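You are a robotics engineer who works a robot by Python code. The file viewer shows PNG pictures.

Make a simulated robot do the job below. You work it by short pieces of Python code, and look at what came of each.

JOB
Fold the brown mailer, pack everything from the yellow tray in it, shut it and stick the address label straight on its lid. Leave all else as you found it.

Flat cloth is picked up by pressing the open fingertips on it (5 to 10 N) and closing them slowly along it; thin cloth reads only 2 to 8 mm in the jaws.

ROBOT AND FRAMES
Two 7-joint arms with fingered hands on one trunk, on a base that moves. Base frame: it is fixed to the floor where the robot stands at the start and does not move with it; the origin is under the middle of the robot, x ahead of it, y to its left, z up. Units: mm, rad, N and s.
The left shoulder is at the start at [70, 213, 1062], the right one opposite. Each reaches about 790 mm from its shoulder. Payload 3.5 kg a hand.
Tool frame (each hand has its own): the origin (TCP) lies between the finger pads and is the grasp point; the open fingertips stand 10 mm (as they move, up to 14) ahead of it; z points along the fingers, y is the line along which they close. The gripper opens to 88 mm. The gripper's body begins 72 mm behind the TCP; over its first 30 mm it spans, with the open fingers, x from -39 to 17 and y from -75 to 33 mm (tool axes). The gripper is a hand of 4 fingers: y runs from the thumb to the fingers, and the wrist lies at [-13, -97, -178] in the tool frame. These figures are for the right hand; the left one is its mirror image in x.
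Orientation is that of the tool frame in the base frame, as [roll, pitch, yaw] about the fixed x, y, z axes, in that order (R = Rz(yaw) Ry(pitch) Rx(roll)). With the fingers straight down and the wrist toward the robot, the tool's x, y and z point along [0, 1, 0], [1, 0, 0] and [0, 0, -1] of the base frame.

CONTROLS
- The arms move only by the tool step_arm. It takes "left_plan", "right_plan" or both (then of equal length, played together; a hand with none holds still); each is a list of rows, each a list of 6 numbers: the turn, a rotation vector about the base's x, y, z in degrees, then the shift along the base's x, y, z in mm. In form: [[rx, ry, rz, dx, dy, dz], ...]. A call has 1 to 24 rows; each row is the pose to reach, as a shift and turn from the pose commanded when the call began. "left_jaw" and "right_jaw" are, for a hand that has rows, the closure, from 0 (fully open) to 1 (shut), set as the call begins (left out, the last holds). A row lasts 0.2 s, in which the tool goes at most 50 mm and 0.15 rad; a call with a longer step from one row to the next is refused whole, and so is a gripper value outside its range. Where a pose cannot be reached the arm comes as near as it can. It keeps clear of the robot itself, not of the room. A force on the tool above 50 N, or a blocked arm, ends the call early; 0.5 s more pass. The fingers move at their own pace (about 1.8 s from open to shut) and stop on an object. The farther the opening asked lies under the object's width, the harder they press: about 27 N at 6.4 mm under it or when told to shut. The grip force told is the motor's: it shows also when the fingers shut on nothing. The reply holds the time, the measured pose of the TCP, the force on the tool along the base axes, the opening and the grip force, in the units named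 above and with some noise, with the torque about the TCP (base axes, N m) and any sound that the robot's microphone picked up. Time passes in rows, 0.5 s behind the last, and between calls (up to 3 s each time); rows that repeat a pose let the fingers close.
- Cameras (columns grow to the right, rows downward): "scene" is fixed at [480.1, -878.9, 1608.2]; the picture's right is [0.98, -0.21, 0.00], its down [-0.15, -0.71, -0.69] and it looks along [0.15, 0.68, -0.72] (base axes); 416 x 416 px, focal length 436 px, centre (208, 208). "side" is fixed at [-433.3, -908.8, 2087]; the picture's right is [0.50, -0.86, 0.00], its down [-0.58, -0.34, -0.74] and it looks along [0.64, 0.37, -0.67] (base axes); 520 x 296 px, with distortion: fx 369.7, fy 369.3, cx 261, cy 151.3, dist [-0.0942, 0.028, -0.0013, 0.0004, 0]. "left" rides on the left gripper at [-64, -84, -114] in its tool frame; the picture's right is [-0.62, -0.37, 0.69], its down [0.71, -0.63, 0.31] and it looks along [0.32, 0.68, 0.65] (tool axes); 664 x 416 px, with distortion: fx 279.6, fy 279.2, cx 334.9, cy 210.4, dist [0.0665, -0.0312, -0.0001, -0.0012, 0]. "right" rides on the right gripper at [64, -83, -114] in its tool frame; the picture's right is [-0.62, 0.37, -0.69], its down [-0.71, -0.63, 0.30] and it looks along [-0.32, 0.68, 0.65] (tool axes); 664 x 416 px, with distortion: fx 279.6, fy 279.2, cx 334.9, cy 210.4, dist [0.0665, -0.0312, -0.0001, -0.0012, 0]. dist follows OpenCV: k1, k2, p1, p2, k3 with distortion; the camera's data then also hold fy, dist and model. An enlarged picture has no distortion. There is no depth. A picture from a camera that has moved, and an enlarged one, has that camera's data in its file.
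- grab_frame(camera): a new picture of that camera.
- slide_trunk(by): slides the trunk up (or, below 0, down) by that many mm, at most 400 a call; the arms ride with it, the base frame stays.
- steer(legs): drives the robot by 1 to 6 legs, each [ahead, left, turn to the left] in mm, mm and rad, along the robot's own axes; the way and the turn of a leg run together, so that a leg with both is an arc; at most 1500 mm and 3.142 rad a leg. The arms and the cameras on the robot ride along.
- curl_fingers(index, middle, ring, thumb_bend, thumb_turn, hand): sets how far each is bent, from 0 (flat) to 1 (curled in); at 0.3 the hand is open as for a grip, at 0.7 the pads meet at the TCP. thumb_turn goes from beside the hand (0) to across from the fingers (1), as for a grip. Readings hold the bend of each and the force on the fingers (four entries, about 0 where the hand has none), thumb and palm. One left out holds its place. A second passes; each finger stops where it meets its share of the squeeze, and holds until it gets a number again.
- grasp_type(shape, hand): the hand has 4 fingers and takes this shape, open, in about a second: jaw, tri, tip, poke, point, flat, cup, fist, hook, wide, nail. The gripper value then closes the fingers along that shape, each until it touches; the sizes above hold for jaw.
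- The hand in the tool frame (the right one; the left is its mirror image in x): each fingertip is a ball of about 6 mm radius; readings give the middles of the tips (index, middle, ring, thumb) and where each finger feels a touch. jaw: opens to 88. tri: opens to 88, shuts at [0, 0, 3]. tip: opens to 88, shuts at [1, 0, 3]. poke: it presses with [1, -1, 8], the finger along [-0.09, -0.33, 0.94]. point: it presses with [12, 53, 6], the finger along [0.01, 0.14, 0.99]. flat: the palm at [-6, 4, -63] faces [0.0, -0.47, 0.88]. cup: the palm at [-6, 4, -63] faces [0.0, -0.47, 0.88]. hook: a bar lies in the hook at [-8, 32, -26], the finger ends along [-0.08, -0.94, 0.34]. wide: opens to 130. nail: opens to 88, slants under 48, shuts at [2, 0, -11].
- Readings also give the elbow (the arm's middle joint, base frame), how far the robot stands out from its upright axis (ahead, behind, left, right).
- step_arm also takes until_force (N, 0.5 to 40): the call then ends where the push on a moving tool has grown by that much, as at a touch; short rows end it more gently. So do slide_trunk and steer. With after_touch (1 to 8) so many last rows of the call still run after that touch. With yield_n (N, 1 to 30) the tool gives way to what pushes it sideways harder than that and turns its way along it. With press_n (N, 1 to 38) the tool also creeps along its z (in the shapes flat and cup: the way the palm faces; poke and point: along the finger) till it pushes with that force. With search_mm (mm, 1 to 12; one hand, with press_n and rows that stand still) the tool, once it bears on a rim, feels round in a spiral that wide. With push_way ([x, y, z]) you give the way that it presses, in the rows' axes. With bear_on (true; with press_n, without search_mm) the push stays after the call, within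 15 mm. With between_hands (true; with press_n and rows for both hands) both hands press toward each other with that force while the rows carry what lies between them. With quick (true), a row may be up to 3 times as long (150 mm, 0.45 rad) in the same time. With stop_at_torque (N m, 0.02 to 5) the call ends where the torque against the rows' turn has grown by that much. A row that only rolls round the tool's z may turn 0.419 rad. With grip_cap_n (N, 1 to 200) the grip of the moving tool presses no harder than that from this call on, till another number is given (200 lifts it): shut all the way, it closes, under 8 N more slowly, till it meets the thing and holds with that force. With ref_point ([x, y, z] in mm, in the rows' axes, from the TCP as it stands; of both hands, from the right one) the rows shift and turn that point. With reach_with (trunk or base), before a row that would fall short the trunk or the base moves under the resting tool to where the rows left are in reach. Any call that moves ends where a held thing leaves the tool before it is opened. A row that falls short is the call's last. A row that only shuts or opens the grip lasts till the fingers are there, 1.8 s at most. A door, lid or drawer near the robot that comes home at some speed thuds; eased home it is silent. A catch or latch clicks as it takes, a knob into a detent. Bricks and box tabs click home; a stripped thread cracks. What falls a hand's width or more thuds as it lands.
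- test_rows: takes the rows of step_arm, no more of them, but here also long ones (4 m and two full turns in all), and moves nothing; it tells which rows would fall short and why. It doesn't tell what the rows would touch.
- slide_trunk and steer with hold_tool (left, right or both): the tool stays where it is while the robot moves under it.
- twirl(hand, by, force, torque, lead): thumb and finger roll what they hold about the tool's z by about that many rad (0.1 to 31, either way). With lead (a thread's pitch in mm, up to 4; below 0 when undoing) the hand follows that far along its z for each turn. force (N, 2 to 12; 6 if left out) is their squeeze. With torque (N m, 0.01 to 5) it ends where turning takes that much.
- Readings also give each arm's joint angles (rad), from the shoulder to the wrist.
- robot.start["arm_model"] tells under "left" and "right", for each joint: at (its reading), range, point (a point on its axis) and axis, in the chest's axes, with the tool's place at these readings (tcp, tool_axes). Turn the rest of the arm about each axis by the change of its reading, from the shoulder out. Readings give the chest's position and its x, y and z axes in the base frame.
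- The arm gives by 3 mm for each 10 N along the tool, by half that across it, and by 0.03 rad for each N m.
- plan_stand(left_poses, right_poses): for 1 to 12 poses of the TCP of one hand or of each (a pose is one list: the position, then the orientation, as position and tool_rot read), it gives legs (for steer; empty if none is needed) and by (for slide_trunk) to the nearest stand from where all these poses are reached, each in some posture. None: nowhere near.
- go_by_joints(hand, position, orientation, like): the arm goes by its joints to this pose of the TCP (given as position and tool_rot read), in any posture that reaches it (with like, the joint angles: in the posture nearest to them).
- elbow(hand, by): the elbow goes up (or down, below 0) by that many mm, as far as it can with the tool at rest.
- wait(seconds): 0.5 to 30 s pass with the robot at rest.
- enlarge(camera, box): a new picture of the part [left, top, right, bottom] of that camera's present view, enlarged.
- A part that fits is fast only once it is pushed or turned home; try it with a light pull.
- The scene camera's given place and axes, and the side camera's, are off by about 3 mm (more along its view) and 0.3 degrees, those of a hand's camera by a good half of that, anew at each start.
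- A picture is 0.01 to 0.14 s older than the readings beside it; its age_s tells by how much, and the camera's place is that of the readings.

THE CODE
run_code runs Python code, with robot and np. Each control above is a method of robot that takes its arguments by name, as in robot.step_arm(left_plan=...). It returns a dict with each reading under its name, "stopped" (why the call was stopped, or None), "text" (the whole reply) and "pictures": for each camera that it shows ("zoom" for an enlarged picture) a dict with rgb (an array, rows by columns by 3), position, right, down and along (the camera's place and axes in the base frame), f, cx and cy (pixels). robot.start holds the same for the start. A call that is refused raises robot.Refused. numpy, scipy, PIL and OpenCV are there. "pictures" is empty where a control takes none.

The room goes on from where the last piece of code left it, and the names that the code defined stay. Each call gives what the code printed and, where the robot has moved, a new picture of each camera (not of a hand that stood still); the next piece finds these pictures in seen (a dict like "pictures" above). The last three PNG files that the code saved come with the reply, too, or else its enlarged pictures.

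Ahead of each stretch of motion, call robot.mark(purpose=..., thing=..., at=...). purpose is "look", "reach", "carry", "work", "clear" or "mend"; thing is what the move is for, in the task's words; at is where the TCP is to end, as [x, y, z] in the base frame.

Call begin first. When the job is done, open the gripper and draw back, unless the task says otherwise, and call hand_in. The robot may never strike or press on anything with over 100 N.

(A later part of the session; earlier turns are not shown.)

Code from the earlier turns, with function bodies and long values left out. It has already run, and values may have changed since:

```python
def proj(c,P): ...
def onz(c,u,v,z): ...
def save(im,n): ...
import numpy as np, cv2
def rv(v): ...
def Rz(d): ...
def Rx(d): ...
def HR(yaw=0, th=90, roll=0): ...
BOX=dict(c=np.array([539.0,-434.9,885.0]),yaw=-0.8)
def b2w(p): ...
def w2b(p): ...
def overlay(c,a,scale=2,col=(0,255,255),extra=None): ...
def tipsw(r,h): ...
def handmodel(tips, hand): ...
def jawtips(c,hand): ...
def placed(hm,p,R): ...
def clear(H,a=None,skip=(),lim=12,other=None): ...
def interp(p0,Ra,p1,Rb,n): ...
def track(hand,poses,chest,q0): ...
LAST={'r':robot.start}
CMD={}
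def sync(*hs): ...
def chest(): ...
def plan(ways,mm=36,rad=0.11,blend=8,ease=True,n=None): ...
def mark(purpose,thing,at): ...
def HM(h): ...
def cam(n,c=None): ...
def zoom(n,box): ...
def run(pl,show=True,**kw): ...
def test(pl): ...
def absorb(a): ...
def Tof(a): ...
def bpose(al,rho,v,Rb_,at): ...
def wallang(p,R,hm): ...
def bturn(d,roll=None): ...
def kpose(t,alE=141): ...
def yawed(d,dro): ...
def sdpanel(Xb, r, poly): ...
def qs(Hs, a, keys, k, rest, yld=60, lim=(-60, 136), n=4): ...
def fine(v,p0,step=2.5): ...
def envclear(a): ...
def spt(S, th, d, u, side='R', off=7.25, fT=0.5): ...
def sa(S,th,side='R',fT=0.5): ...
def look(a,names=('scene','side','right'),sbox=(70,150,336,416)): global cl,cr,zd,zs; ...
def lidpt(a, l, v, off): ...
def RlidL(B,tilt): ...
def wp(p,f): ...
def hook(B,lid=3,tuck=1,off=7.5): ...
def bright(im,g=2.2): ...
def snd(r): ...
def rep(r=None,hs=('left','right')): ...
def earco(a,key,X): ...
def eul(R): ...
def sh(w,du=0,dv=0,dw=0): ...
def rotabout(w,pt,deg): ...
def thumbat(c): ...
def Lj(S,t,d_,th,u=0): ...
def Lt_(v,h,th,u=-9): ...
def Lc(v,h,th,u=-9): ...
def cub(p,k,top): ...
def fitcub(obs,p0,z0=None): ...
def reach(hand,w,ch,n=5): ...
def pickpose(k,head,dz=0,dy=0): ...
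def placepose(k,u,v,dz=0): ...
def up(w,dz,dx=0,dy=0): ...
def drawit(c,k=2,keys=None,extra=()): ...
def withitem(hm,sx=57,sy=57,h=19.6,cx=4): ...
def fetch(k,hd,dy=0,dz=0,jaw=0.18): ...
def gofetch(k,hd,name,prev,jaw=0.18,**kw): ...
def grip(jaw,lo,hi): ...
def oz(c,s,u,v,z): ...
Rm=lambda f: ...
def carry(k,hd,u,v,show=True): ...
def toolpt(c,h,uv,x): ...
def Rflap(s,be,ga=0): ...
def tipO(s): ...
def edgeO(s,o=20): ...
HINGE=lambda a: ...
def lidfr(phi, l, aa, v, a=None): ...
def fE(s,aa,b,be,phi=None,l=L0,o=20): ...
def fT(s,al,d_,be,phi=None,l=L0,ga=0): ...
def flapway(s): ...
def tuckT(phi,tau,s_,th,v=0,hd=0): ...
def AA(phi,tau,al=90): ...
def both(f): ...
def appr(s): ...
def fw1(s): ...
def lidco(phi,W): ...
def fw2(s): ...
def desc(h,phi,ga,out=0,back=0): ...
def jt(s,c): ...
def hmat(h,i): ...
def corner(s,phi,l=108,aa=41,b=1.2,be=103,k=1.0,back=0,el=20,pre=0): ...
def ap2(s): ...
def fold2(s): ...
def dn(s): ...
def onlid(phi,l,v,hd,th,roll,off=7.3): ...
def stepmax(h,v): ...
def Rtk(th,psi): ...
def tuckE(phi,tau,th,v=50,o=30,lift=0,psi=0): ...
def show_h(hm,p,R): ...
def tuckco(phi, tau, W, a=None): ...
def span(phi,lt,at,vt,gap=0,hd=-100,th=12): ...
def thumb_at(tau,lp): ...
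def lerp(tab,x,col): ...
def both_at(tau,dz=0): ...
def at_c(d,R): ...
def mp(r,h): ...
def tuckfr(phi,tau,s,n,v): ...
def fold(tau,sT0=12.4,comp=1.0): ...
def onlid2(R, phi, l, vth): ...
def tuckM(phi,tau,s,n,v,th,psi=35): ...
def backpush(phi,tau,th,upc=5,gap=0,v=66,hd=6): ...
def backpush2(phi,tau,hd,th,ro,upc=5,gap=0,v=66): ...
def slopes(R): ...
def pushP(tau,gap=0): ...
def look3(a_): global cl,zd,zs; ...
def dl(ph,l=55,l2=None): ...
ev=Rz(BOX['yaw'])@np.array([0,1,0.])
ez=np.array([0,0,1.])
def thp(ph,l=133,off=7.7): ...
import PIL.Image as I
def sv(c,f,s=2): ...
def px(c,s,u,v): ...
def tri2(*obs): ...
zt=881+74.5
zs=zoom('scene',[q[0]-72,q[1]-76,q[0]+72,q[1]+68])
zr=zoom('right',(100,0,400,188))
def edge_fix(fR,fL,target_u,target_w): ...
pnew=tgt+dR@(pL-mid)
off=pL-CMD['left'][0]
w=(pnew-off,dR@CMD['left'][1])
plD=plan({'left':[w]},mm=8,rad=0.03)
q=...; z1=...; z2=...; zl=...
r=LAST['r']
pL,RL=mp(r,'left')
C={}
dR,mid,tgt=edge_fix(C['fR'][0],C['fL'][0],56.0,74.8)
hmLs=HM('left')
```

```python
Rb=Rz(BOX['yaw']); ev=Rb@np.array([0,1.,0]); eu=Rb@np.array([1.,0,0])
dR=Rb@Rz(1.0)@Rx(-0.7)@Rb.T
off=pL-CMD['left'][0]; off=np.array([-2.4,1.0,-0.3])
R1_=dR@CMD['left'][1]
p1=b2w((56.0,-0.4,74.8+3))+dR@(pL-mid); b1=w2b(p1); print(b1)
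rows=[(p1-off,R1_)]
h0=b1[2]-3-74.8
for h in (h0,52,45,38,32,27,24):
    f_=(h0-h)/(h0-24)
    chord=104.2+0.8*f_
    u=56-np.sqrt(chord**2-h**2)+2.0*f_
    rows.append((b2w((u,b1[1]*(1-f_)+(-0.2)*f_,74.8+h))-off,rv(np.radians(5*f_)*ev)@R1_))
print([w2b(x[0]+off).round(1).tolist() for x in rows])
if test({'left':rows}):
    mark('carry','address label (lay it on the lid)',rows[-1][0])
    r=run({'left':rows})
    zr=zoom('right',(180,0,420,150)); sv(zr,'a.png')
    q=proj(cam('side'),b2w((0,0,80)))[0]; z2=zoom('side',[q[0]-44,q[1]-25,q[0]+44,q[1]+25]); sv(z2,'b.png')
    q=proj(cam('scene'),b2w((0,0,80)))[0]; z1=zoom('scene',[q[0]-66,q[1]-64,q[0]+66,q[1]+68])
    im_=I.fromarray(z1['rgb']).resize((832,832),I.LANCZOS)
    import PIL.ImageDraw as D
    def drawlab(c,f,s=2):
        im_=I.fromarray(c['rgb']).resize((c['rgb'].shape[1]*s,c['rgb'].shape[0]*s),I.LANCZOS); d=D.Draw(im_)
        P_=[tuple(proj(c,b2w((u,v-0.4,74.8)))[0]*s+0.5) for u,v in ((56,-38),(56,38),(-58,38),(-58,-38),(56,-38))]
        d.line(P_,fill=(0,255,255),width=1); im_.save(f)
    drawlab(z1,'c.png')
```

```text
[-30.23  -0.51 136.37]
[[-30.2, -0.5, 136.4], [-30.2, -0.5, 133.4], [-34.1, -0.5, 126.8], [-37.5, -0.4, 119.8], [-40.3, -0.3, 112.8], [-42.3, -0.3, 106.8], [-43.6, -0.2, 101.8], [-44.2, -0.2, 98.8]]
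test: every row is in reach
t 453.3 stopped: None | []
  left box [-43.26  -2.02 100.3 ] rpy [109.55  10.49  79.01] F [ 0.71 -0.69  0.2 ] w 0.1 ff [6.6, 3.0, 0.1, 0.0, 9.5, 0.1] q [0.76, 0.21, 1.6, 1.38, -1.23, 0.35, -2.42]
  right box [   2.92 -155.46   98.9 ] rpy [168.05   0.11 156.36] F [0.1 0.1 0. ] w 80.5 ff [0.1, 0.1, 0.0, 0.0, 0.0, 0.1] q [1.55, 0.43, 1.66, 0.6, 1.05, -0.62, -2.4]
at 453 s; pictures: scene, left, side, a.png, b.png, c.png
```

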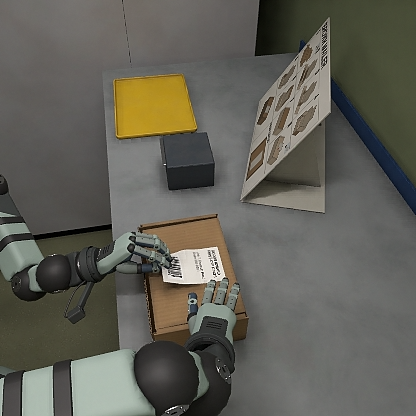

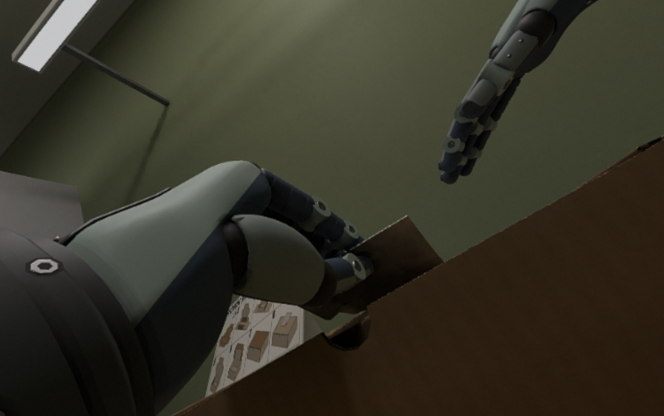

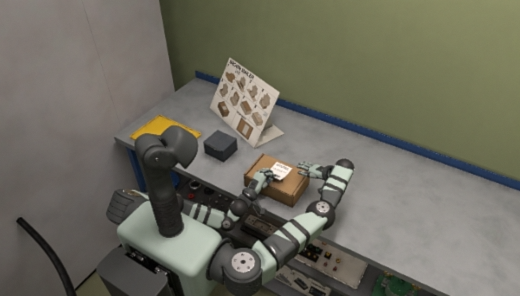

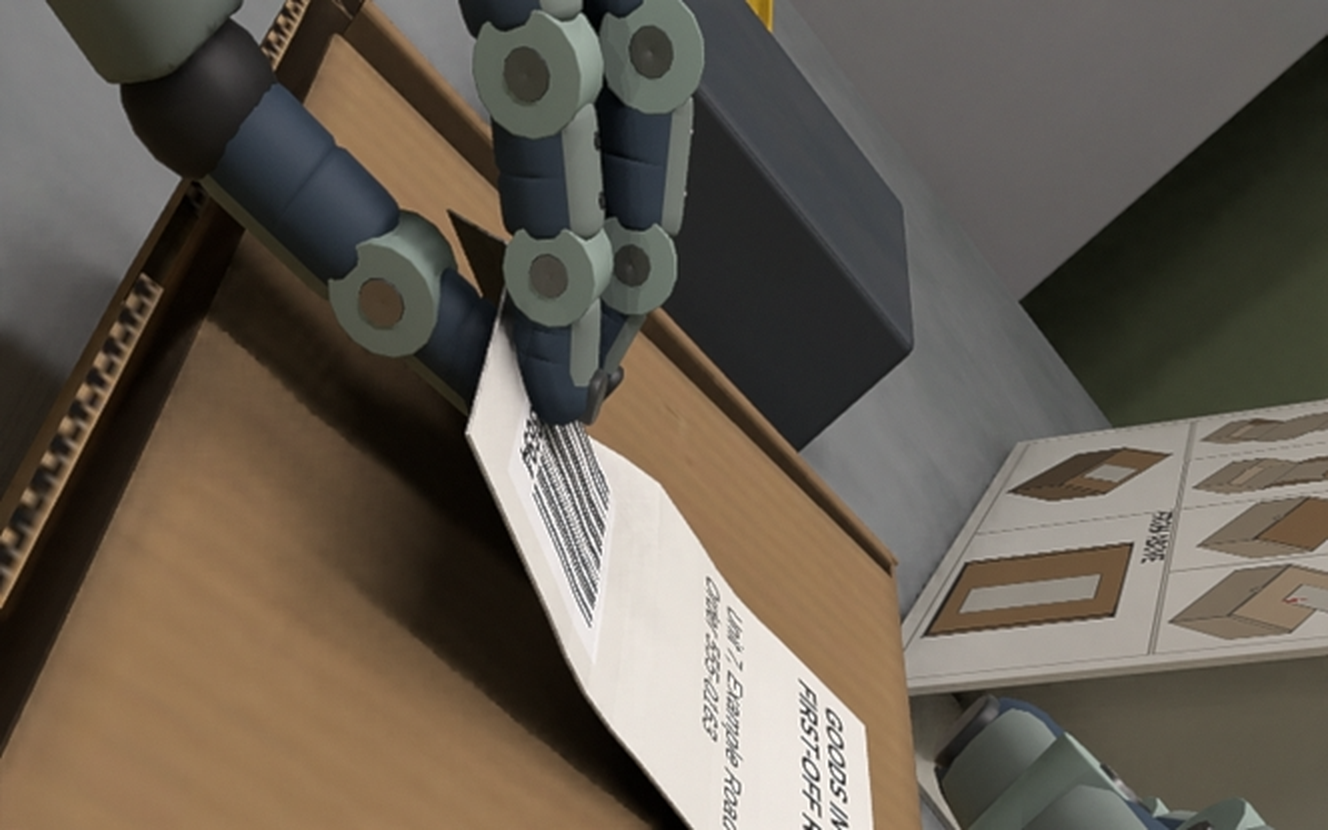

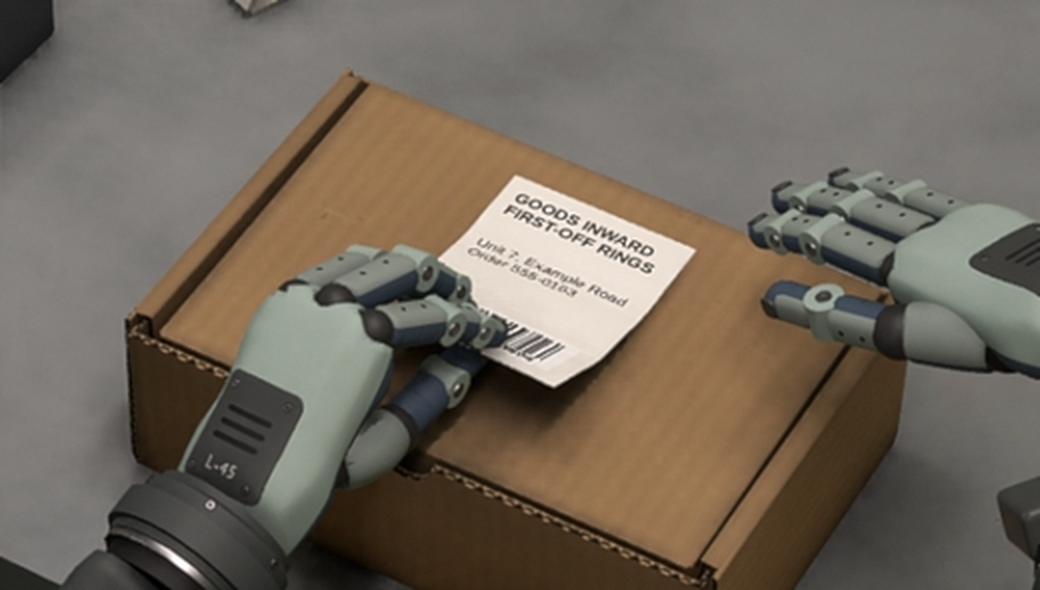

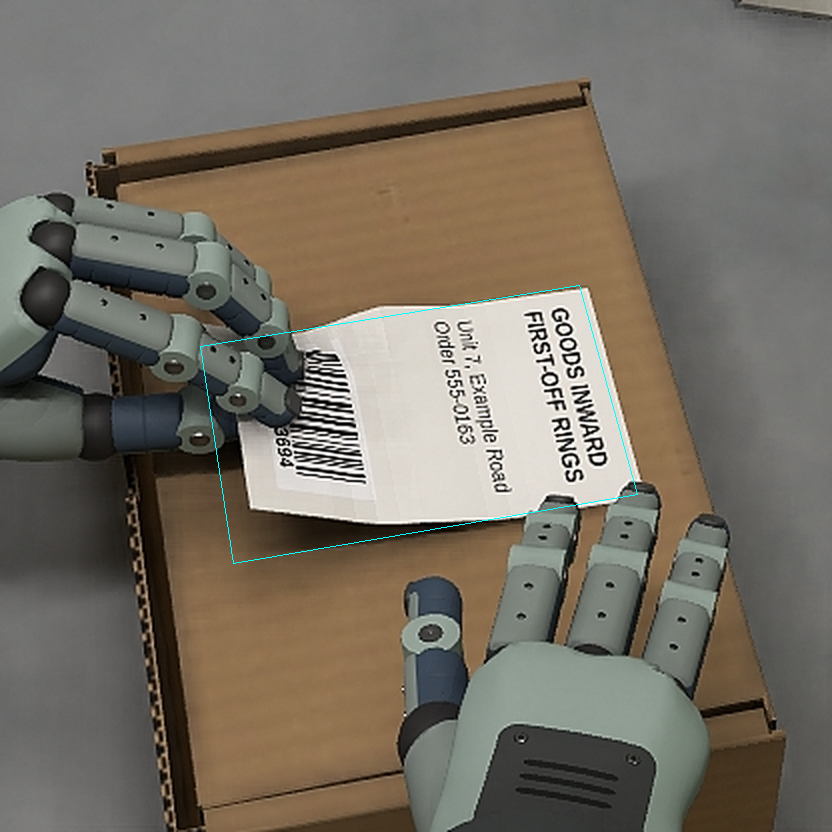

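```python
zt2=881+75
for k,uv in dict(fL=(586,288),Lmid=(470,303),Rmid=(470,521),Rmid2=(520,516)).items(): print(k,w2b(onz(*px(z1,2,*uv),zt2)).round(1))
for k,uv in dict(fL=(515,176),fR=(696,250),bL=(369,84),fRl=(697,563),fLl=(163,332)).items(): print('side',k,w2b(onz(*px(z2,2,*uv),zt2)).round(1))
for k,uv in dict(bL=(586,106),bR=(766,708),fR=(201,807),fL=(118,186)).items(): print('lid',k,w2b(onz(*px(z1,2,*uv),zt)).round(1))
r=LAST['r']; tF=np.array(r['right_fingertips']); hmF=handmodel(tF.tolist(),'right')
pR,RR=mp(r,'right'); print(pR-CMD['right'][0])
HL=placed(HM('left'),*mp(r,'left'))
for th in (70,74,78,82):
    R=Rz(BOX['yaw'])@HR(68,th); p=b2w((38,6,81))-R@tF[1]
    print(th,[w2b(p+R@t).round(1).tolist() for t in tF],clear(placed(hmF,p,R),AA(0,90),lim=8,other=HL))
```

```text
fL [57.8 36.3 75. ]
Lmid [22.7 37.6 75. ]
Rmid [  8.3 -37.9  75. ]
Rmid2 [ 22.3 -39.1  75. ]
side fL [58.  35.6 75. ]
side fR [ 58.  -40.5  75. ]
side bL [ 73.6 108.1  75. ]
side fRl [ -76.3 -110.3   75. ]
side fLl [-77.8 105.   75. ]
lid bL [ 73.8 108.5  74.5]
lid bR [  74.1 -110.7   74.5]
lid fR [ -75.8 -109.3   74.5]
lid fL [-75.4 104.6  74.5]
[-0.43 -1.48 -0.74]
70 [[17.4, 4.4, 82.2], [38.0, 6.0, 81.0], [52.9, -7.4, 81.9], [-19.8, -21.0, 87.7]] {'lid': ('middle3', 0.1), 'other': ('thumb3', 'index3', 15.3)}
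74 [[17.5, 4.5, 82.9], [38.0, 6.0, 81.0], [52.9, -7.3, 82.4], [-19.6, -20.5, 91.0]] {'lid': ('middle3', 0.1), 'other': ('thumb3', 'index3', 13.6)}
78 [[17.5, 4.7, 83.5], [38.0, 6.0, 81.0], [52.9, -7.2, 82.9], [-19.3, -19.7, 94.2]] {'lid': ('middle3', 0.1), 'other': ('thumb3', 'index3', 12.3)}
82 [[17.6, 4.8, 84.1], [38.0, 6.0, 81.0], [53.0, -7.1, 83.3], [-18.9, -18.8, 97.3]] {'lid': ('middle3', 0.1), 'other': ('thumb3', 'index3', 11.4)}
at 453 s; pictures: none, as the robot has not moved
```

```python
RP=Rz(BOX['yaw'])@HR(68,78)
offR=np.array([-0.5,-0.5,0.0])
def tipP(u,v,w,R=RP): return (b2w((u,v,w))-R@tF[1]-offR,R)
plA=plan({'right':[tipP(40,-20,108),tipP(38,5,90)]},mm=24,rad=0.1,blend=6)
for p,R in plA['right']: print(clear(placed(hmF,p,R),AA(0,90),lim=8,other=HL))
dn={'right':[tipP(38,5,w) for w in (87,84,82,80,78,76,74,72)]}
if test({'right':plA['right']+dn['right']}):
    mark('work','address label (press its far end on the lid)',dn['right'][3][0])
    r=run(plA)
    r=run(dn,until_force=7)
    print(r.get('right_touch'),[w2b(t).round(1).tolist() for t in tipsw(r,'right')])
    q=proj(cam('side'),b2w((0,0,80)))[0]; z2=zoom('side',[q[0]-44,q[1]-25,q[0]+44,q[1]+25]); sv(z2,'b.png')
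    q=proj(cam('scene'),b2w((0,0,80)))[0]; z1=zoom('scene',[q[0]-66,q[1]-64,q[0]+66,q[1]+68]); drawlab(z1,'c.png')
```

```text
{}
{}
{}
{'other': ('thumb3', 'index3', 21.9)}
{'other': ('thumb3', 'index3', 11.7)}
test: every row is in reach
t 455.4 stopped: None | []
  left box [-43.26  -1.62 100.3 ] rpy [109.43  10.43  79.01] F [0.29 0.5  0.  ] w 0.1 ff [7.0, 2.2, 0.1, 0.0, 9.5, 0.0] q [0.76, 0.21, 1.6, 1.38, -1.23, 0.35, -2.42]
  right box [  0.69 -70.78  53.  ] rpy [168.56   0.11 156.88] F [-0.3  0.3 -0.1] w 80.5 ff [0.0, 0.0, 0.1, 0.0, 0.0, 0.1] q [1.43, 0.32, 1.71, 0.69, 0.92, -0.45, -2.29]
t 457.5 stopped: None | []
  left box [-43.36  -1.52 100.1 ] rpy [109.43  10.43  79.01] F [ 0.09  1.   -1.4 ] w 0.1 ff [6.6, 1.9, 0.0, 0.0, 9.3, 0.1] q [0.76, 0.21, 1.6, 1.38, -1.23, 0.35, -2.42]
  right box [  0.26 -68.79  40.9 ] rpy [167.3    0.23 156.99] F [-0.19 -0.6   6.3 ] w 80.5 ff [0.7, 4.0, 0.9, 0.1, 1.5, 0.0] q [1.4, 0.31, 1.76, 0.65, 0.92, -0.44, -2.35]
[[9.7, 80.1, -16.3], [-9.1, 91.5, -14.9], [-27.9, 81.5, -18.2], [38.8, 49.3, -34.2]] [[19.3, 3.4, 79.4], [41.0, 5.8, 79.1], [54.5, -8.6, 81.0], [-16.8, -20.1, 90.3]]
at 458 s; pictures: scene, right, side, b.png, c.png
```

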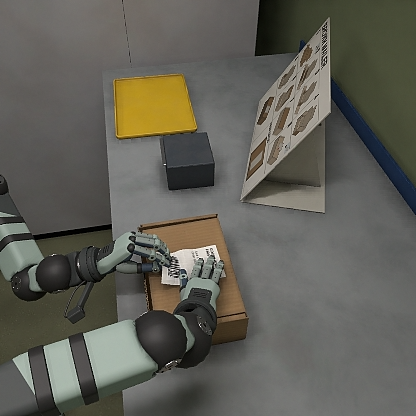

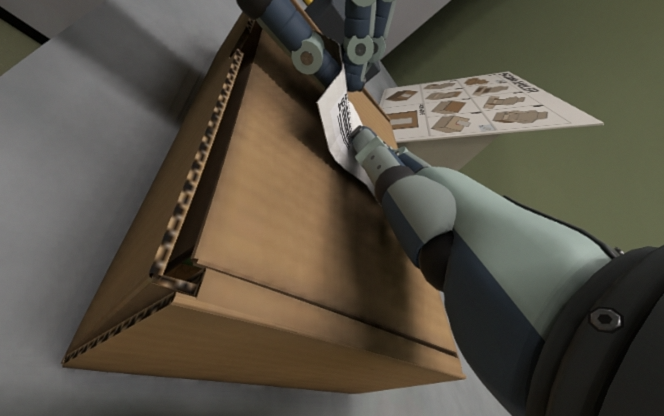

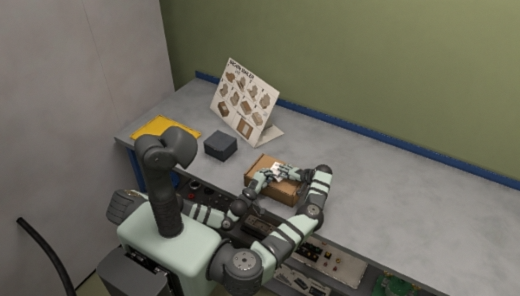

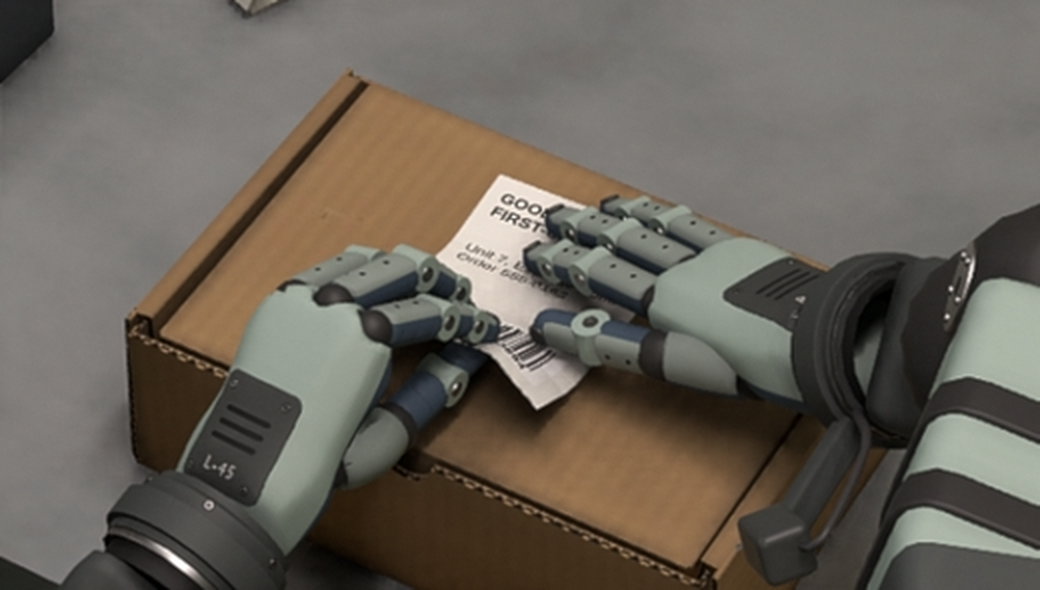

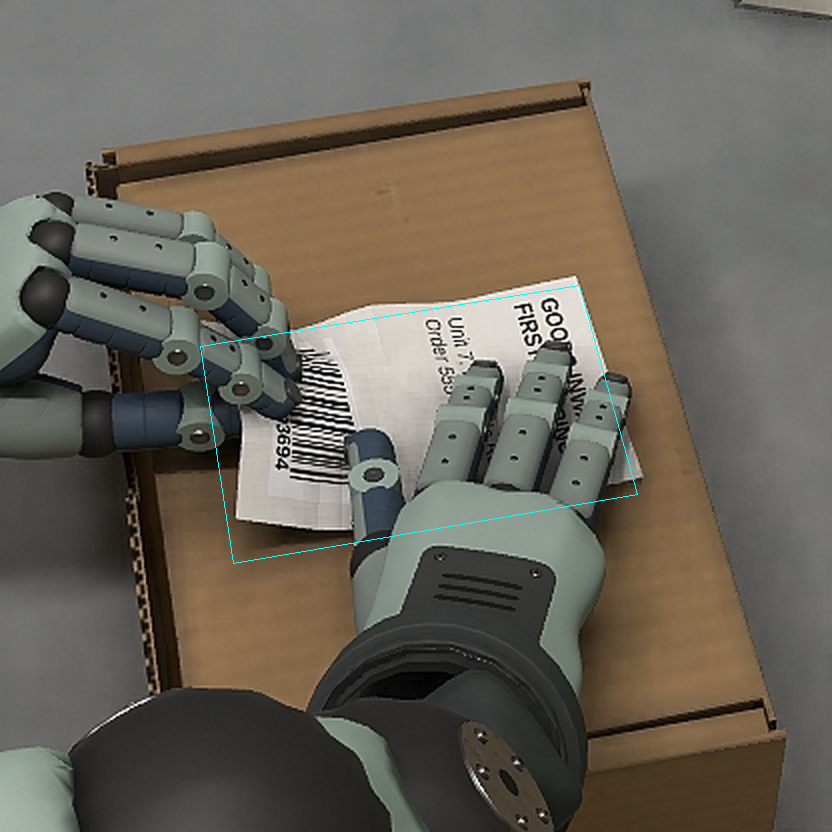

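```python
q=proj(cam('scene'),b2w((10,0,78)))[0]; z1=zoom('scene',[q[0]-40,q[1]-40,q[0]+40,q[1]+40]); drawlab(z1,'a.png')
q=proj(cam('side'),b2w((0,0,80)))[0]; z2=zoom('side',[q[0]-44,q[1]-25,q[0]+44,q[1]+25]); drawlab(z2,'b.png')
zr=zoom('right',(280,50,440,220)); drawlab(zr,'c.png')
```

```text
at 458 s; pictures: a.png, b.png, c.png
```

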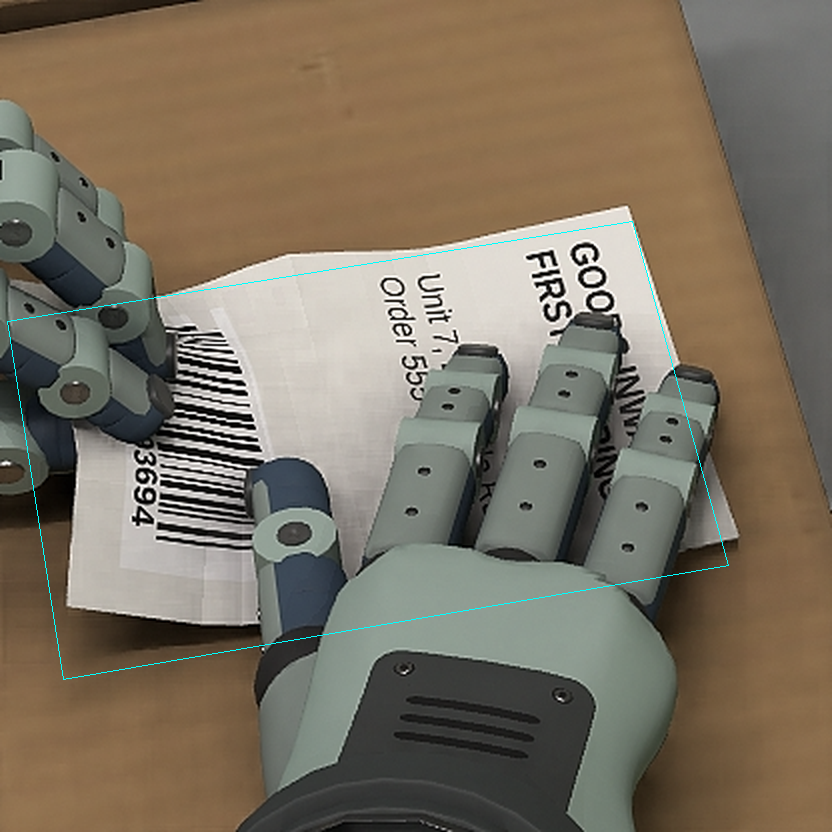

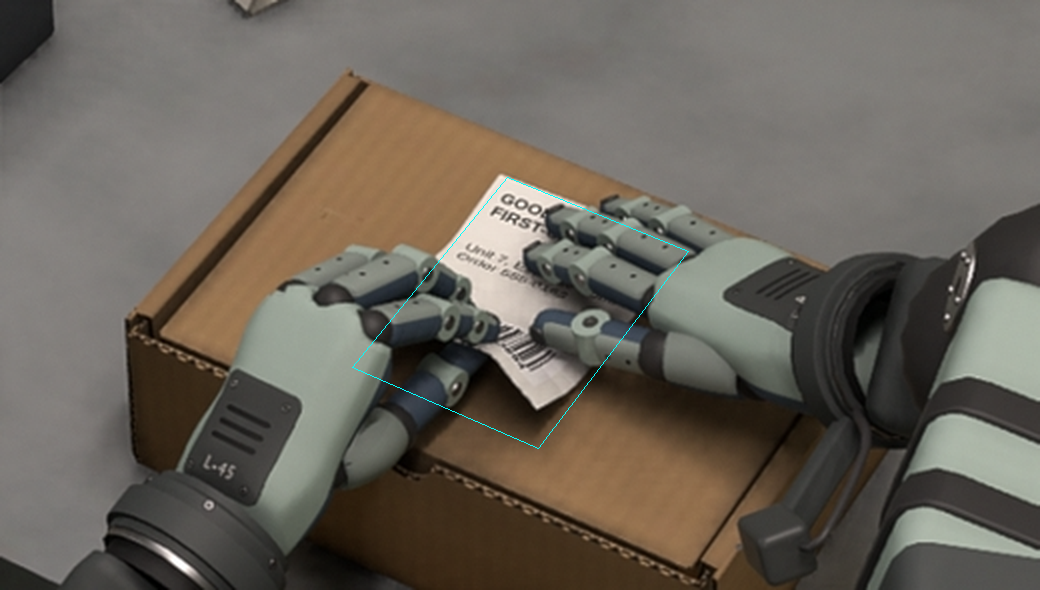

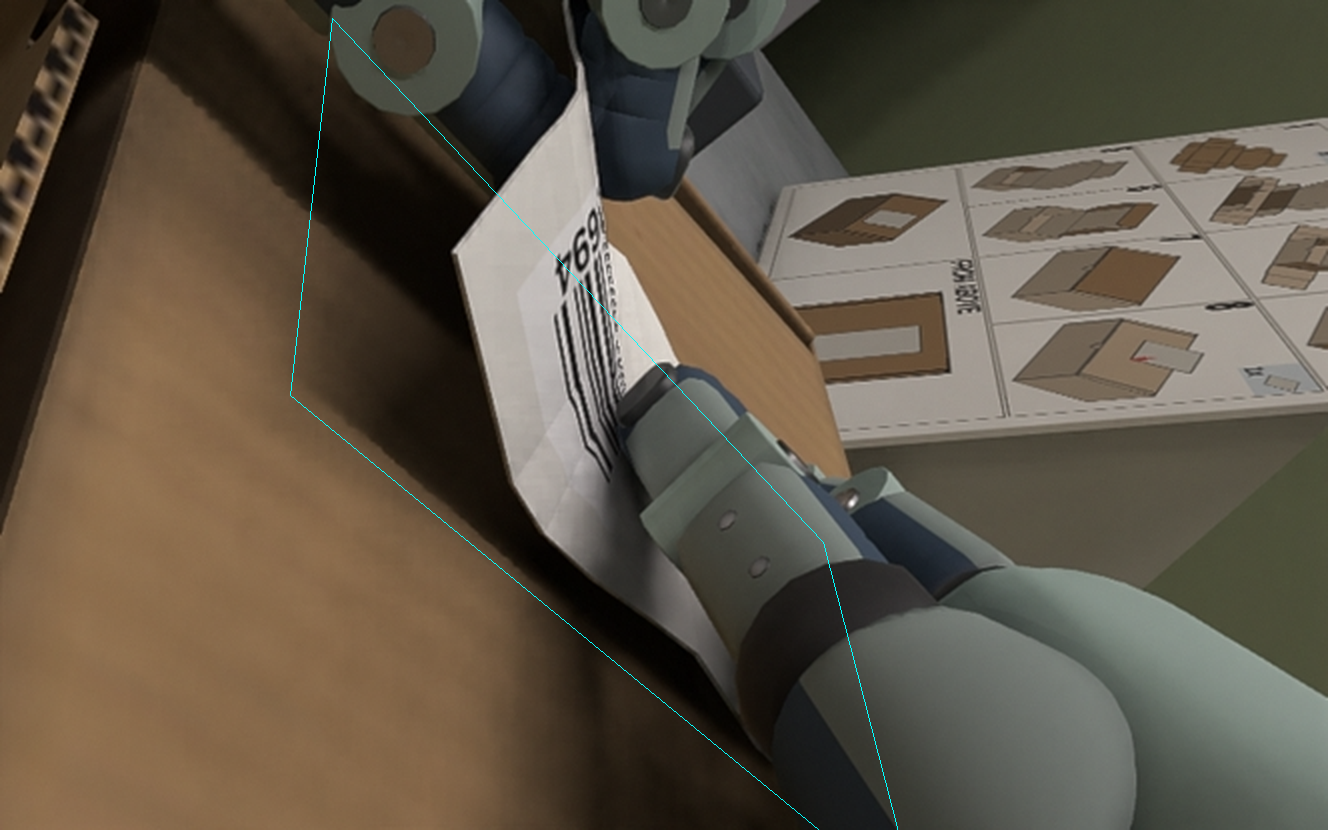

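```python
a_=w2b(onz(*px(z1,2,628,207),881+74.3)); b_=w2b(onz(*px(z1,2,738,539),881+74.3)); c_=w2b(onz(*px(z1,2,450,245),881+74.3))
print(a_,b_,c_,'yaw far edge %.1f'%np.degrees(np.arctan2(b_[0]-a_[0],a_[1]-b_[1])),'left edge %.1f'%np.degrees(np.arctan2(a_[1]-c_[1],a_[0]-c_[0])),np.linalg.norm(a_-b_))
x,e=tri2(px(z1,2,628,207),px(z2,2,499,175)); print(w2b(x),e)
x,e=tri2(px(z1,2,67,606),px(z2,2,536,410),px(zr,2,455,252)); print('nR',w2b(x),e)
```

```text
[55.97 41.49 74.3 ] [ 58.94 -33.13  74.3 ] [22.5  39.32 74.3 ] yaw far edge 2.3 left edge 3.7 74.68085933997698
[55.9  41.23 74.57] [0.0, 0.1]
nR [-56.88 -36.1   93.51] [1.2, 0.6, 0.5]
at 458 s; pictures: none, as the robot has not moved
```

```python
R4=CMD['right']
rows={'right':[(R4[0]+ez*d,R4[1]) for d in (6,13,19)]}
mark('clear','address label (lift the fingers to see whether it has taken)',rows['right'][-1][0])
r=run(rows)
print(r.get('right_touch'),[w2b(t).round(1).tolist() for t in tipsw(r,'right')])
q=proj(cam('scene'),b2w((10,0,78)))[0]; z1=zoom('scene',[q[0]-40,q[1]-40,q[0]+40,q[1]+40]); drawlab(z1,'a.png')
q=proj(cam('side'),b2w((0,0,80)))[0]; z2=zoom('side',[q[0]-44,q[1]-25,q[0]+44,q[1]+25]); drawlab(z2,'b.png')
zr=zoom('right',(280,50,440,220)); drawlab(zr,'c.png')
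```

```text
t 458.6 stopped: None | []
  left box [-43.36  -1.52 100.5 ] rpy [109.43  10.43  79.01] F [-0.6   0.39  0.6 ] w 0.1 ff [6.8, 2.3, 0.0, 0.0, 9.3, 0.0] q [0.76, 0.21, 1.6, 1.39, -1.23, 0.35, -2.43]
  right box [ -0.73 -69.2   55.4 ] rpy [168.11   0.23 157.05] F [0.4 0.1 0.2] w 0.0 ff [0.0, 0.1, 0.0, 0.0, 0.1, 0.0] q [1.42, 0.33, 1.77, 0.71, 0.95, -0.41, -2.32]
None [[18.5, 3.5, 92.7], [38.7, 3.0, 86.8], [53.2, -9.3, 91.8], [-17.7, -22.3, 104.0]]
at 459 s; pictures: scene, right, side, a.png, b.png, c.png
```

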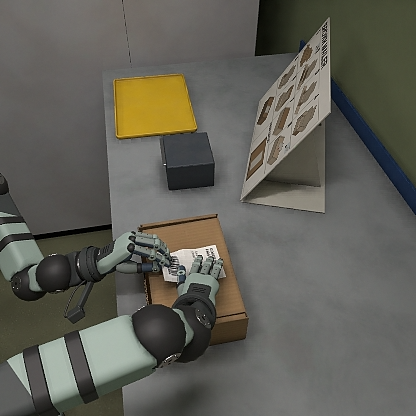

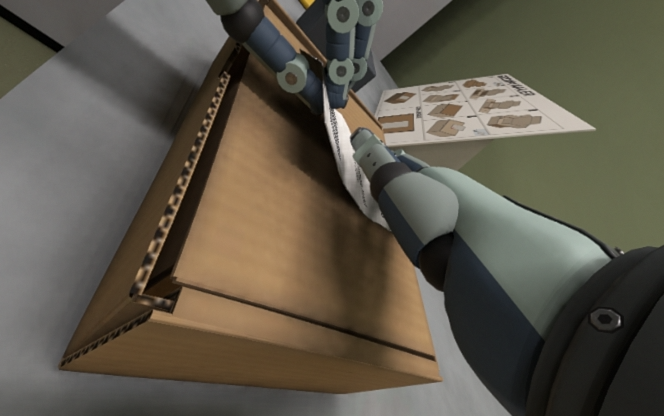

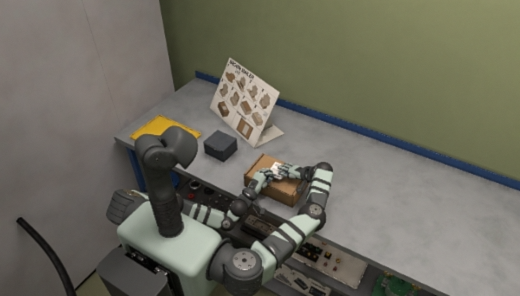

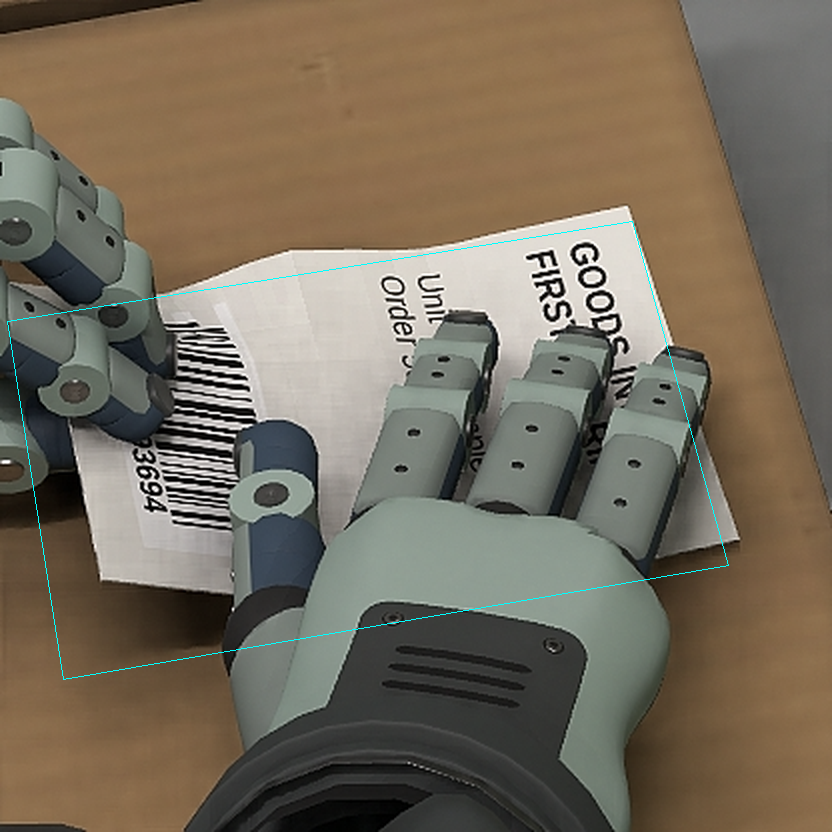

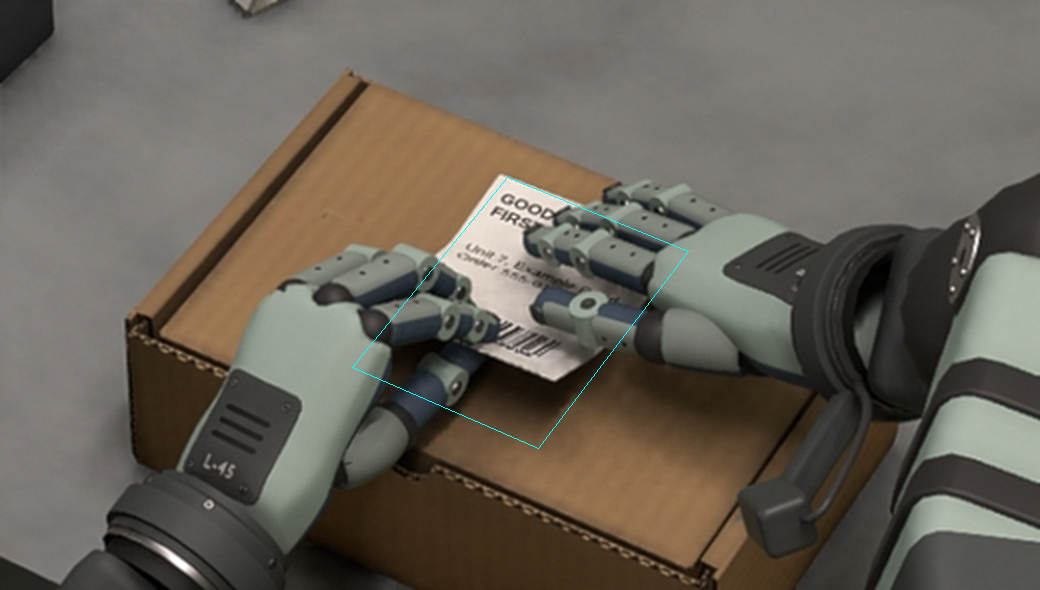

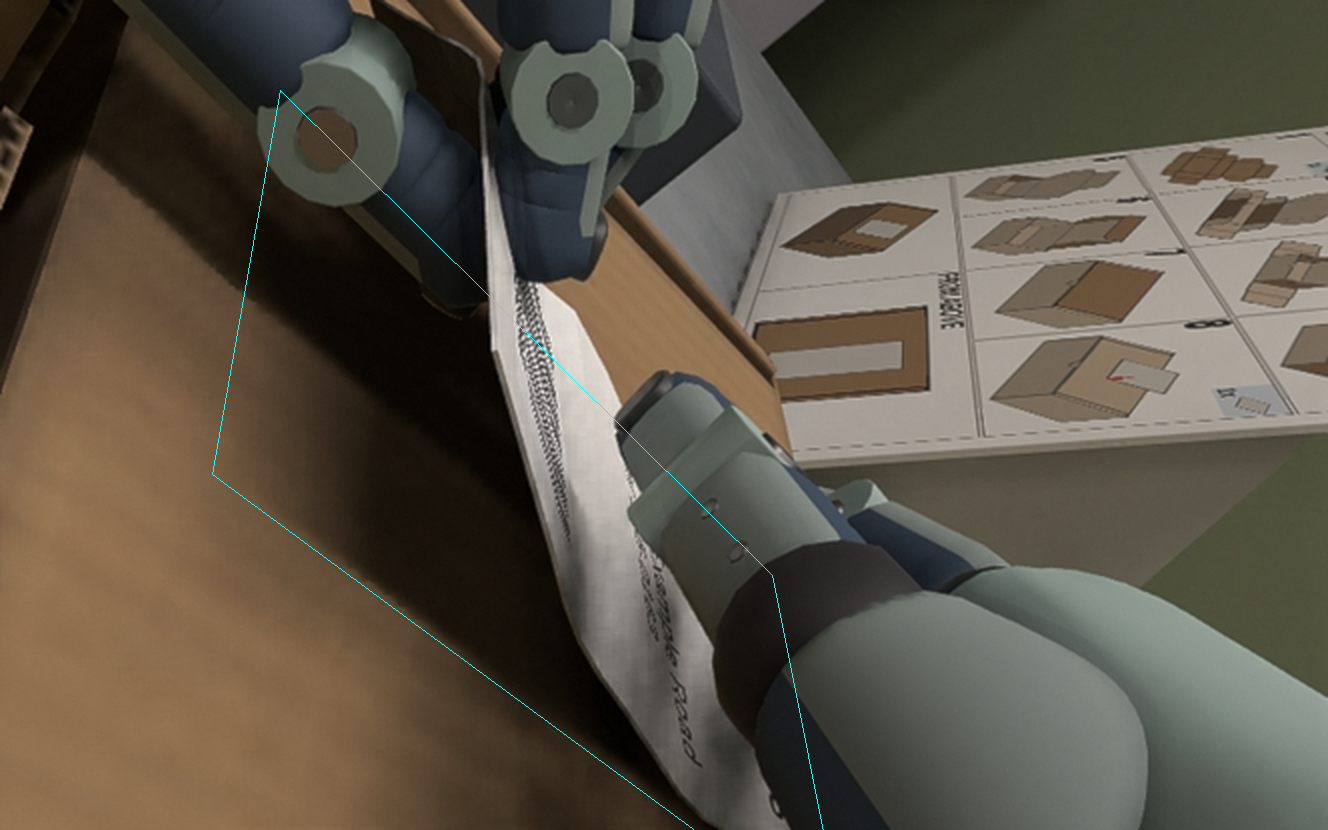

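```python
sync('right')
L5=CMD['left']; offL=mp(LAST['r'],'left')[0]-L5[0]
hm88=handmodel(jawtips(0.88,'left'),'left'); th88=np.array(jawtips(0.88,'left')[3])
RS=Rz(BOX['yaw'])@HR(-45,50)
st=(b2w((-45,88,92))-RS@th88-offL,RS)
rowsL=[L5,L5]+[(L5[0]-eu*d+ez*z,L5[1]) for d,z in ((5,0),(14,0),(26,1))]
keep=dict(CMD); CMD['left']=rowsL[-1]
im=interp(*rowsL[-1],*st,4)
rowsL+=plan({'left':[(rowsL[-1][0]-eu*8+ev*35+ez*8,im[1][1]),st]},mm=22,rad=0.11,blend=8)['left']; CMD.update(keep)
RW=Rz(BOX['yaw'])@HR(30,75)
s0=tipP(62,28,94,RW)
n=len(rowsL); k0=5
rowsR=[CMD['right']]*k0+interp(*CMD['right'],*s0,n-k0)
rows={'left':rowsL,'right':rowsR}
for i in range(n): print(i,w2b(rowsL[i][0]+offL).round(0),clear(placed(hm88,rowsL[i][0]+offL,rowsL[i][1]),AA(0,90),lim=8,other=placed(hmF,*rowsR[i])),clear(placed(hmF,*rowsR[i]),AA(0,90),lim=8))
wp=[tipP(u,v,81,RW) for u,v in ((62,28),(0,26),(-58,23),(-58,-17),(0,-15),(62,-12))]
o=track('right',rowsR+wp,chest(),LAST['r']['right_joint angles']); print([round(x[3],2) for x in o[-6:]])
HLs=placed(hm88,st[0]-ez*10,RS)
for p,R in wp: print([w2b(p+R@t).round(0).tolist() for t in tF],clear(placed(hmF,p,R),AA(0,90),lim=5,other=HLs))
print([stepmax(h,rows[h]) for h in rows],test(rows))
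```

```text
0 [-43.  -2. 100.] {'F': ('thumb2', 7.6), 'lid': ('thumb2', 4.7), 'tuck': ('thumb2', 6.5), 'other': ('index3', 'thumb3', 12.7)} {}
1 [-43.  -2. 100.] {'F': ('thumb2', 7.6), 'lid': ('thumb2', 4.7), 'tuck': ('thumb2', 6.5), 'other': ('index3', 'thumb3', 12.7)} {}
2 [-48.  -2. 100.] {'F': ('thumb2', 7.0), 'lid': ('thumb2', 4.7), 'tuck': ('thumb2', 5.8), 'other': ('index3', 'thumb3', 16.6)} {}
3 [-57.  -2. 100.] {'F': ('thumb2', 5.7), 'lid': ('thumb2', 4.7), 'tuck': ('thumb2', 4.7), 'other': ('index3', 'thumb3', 24.3)} {}
4 [-69.  -2. 102.] {'F': ('thumb3', 6.4), 'lid': ('thumb3', 7.3), 'tuck': ('thumb3', 7.3)} {}
5 [-71.   5. 103.] {} {}
6 [-73.  13. 105.] {} {}
7 [-75.  23. 107.] {} {}
8 [-74.  34. 108.] {} {}
9 [-66.  49. 107.] {} {}
10 [-56.  62. 105.] {} {}
11 [-47.  73. 103.] {} {}
12 [-40.  83. 102.] {} {}
[np.float64(0.83), np.float64(0.82), np.float64(0.57), np.float64(0.52), np.float64(0.77), np.float64(0.93)]
[[45.0, 40.0, 83.0], [62.0, 29.0, 81.0], [66.0, 9.0, 83.0], [1.0, 43.0, 92.0]] {'B': ('ring3', 4.3), 'lid': ('middle3', 0.1)}
[[-17.0, 38.0, 83.0], [0.0, 27.0, 81.0], [4.0, 7.0, 83.0], [-61.0, 41.0, 92.0]] {'lid': ('middle3', 0.1), 'other': ('index3', 'index3', 27.4)}
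[[-75.0, 35.0, 83.0], [-58.0, 24.0, 81.0], [-54.0, 4.0, 83.0], [-119.0, 38.0, 92.0]] {'lid': ('middle3', 0.1), 'tuck': ('index3', 2.2)}
[[-75.0, -5.0, 83.0], [-58.0, -16.0, 81.0], [-54.0, -36.0, 83.0], [-119.0, -2.0, 92.0]] {'lid': ('middle3', 0.1), 'tuck': ('index3', 2.2)}
[[-17.0, -3.0, 83.0], [0.0, -14.0, 81.0], [4.0, -34.0, 83.0], [-61.0, 0.0, 92.0]] {'lid': ('middle3', 0.1)}
[[45.0, 0.0, 83.0], [62.0, -11.0, 81.0], [66.0, -31.0, 83.0], [1.0, 3.0, 92.0]] {'B': ('ring3', 4.3), 'lid': ('middle3', 0.1)}
test: every row is in reach
[(np.float64(17.1), np.float64(0.133)), (np.float64(8.2), np.float64(0.083))] True
at 459 s; pictures: scene, side
```

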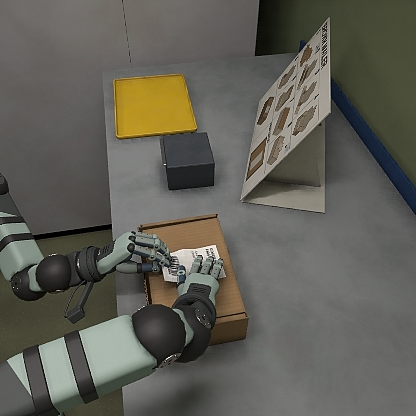

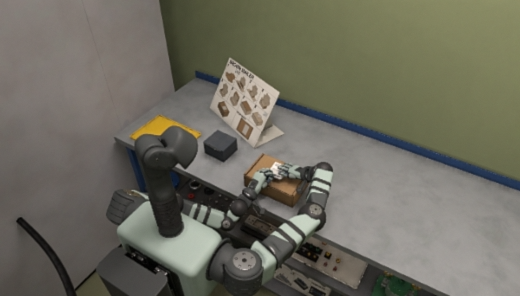

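```python
mark('clear','address label (let go of its near end)',st[0])
r=run(rows,left_jaw=0.88)
print(r.get('left_touch'),r.get('right_touch'),[w2b(t).round(1).tolist() for t in tipsw(r,'right')],r['right_fingertips'],[w2b(t).round(1).tolist() for t in tipsw(r,'left')])
q=proj(cam('scene'),b2w((0,0,78)))[0]; z1=zoom('scene',[q[0]-50,q[1]-50,q[0]+50,q[1]+50]); drawlab(z1,'a.png')
cl=cam('left'); drawlab(cl,'b.png')
cr=cam('right'); drawlab(cr,'c.png')
```

```text
t 463.3 stopped: None | []
  left box [-38.71  84.25 103.5 ] rpy [140.43   0.    43.95] F [0.39 1.   0.1 ] w 11.0 ff [0.0, 0.1, 0.0, 0.0, 0.1, 0.0] q [1.26, 0.83, 1.56, 1.65, 0.0, 0.04, -1.79]
  right box [-13.73  -4.06  54.3 ] rpy [165.18  -0.06 119.52] F [-0.51  0.79  0.8 ] w 0.0 ff [0.1, 0.0, 0.0, 0.0, 0.0, 0.0] q [1.17, 0.4, 1.97, 1.37, 0.7, 0.57, -1.67]
None None [[44.2, 40.7, 95.4], [60.5, 29.5, 88.6], [63.9, 9.4, 94.4], [-0.7, 42.0, 104.9]] [[9.6, 80.7, -21.2], [-8.3, 87.1, -12.4], [-27.4, 81.7, -19.9], [33.3, 46.2, -40.1]] [[-34.2, 73.4, 108.9], [-24.9, 84.1, 108.5], [-17.1, 94.4, 110.6], [-42.8, 89.3, 95.0]]
at 463 s; pictures: scene, right, left, side, a.png, b.png, c.png
```

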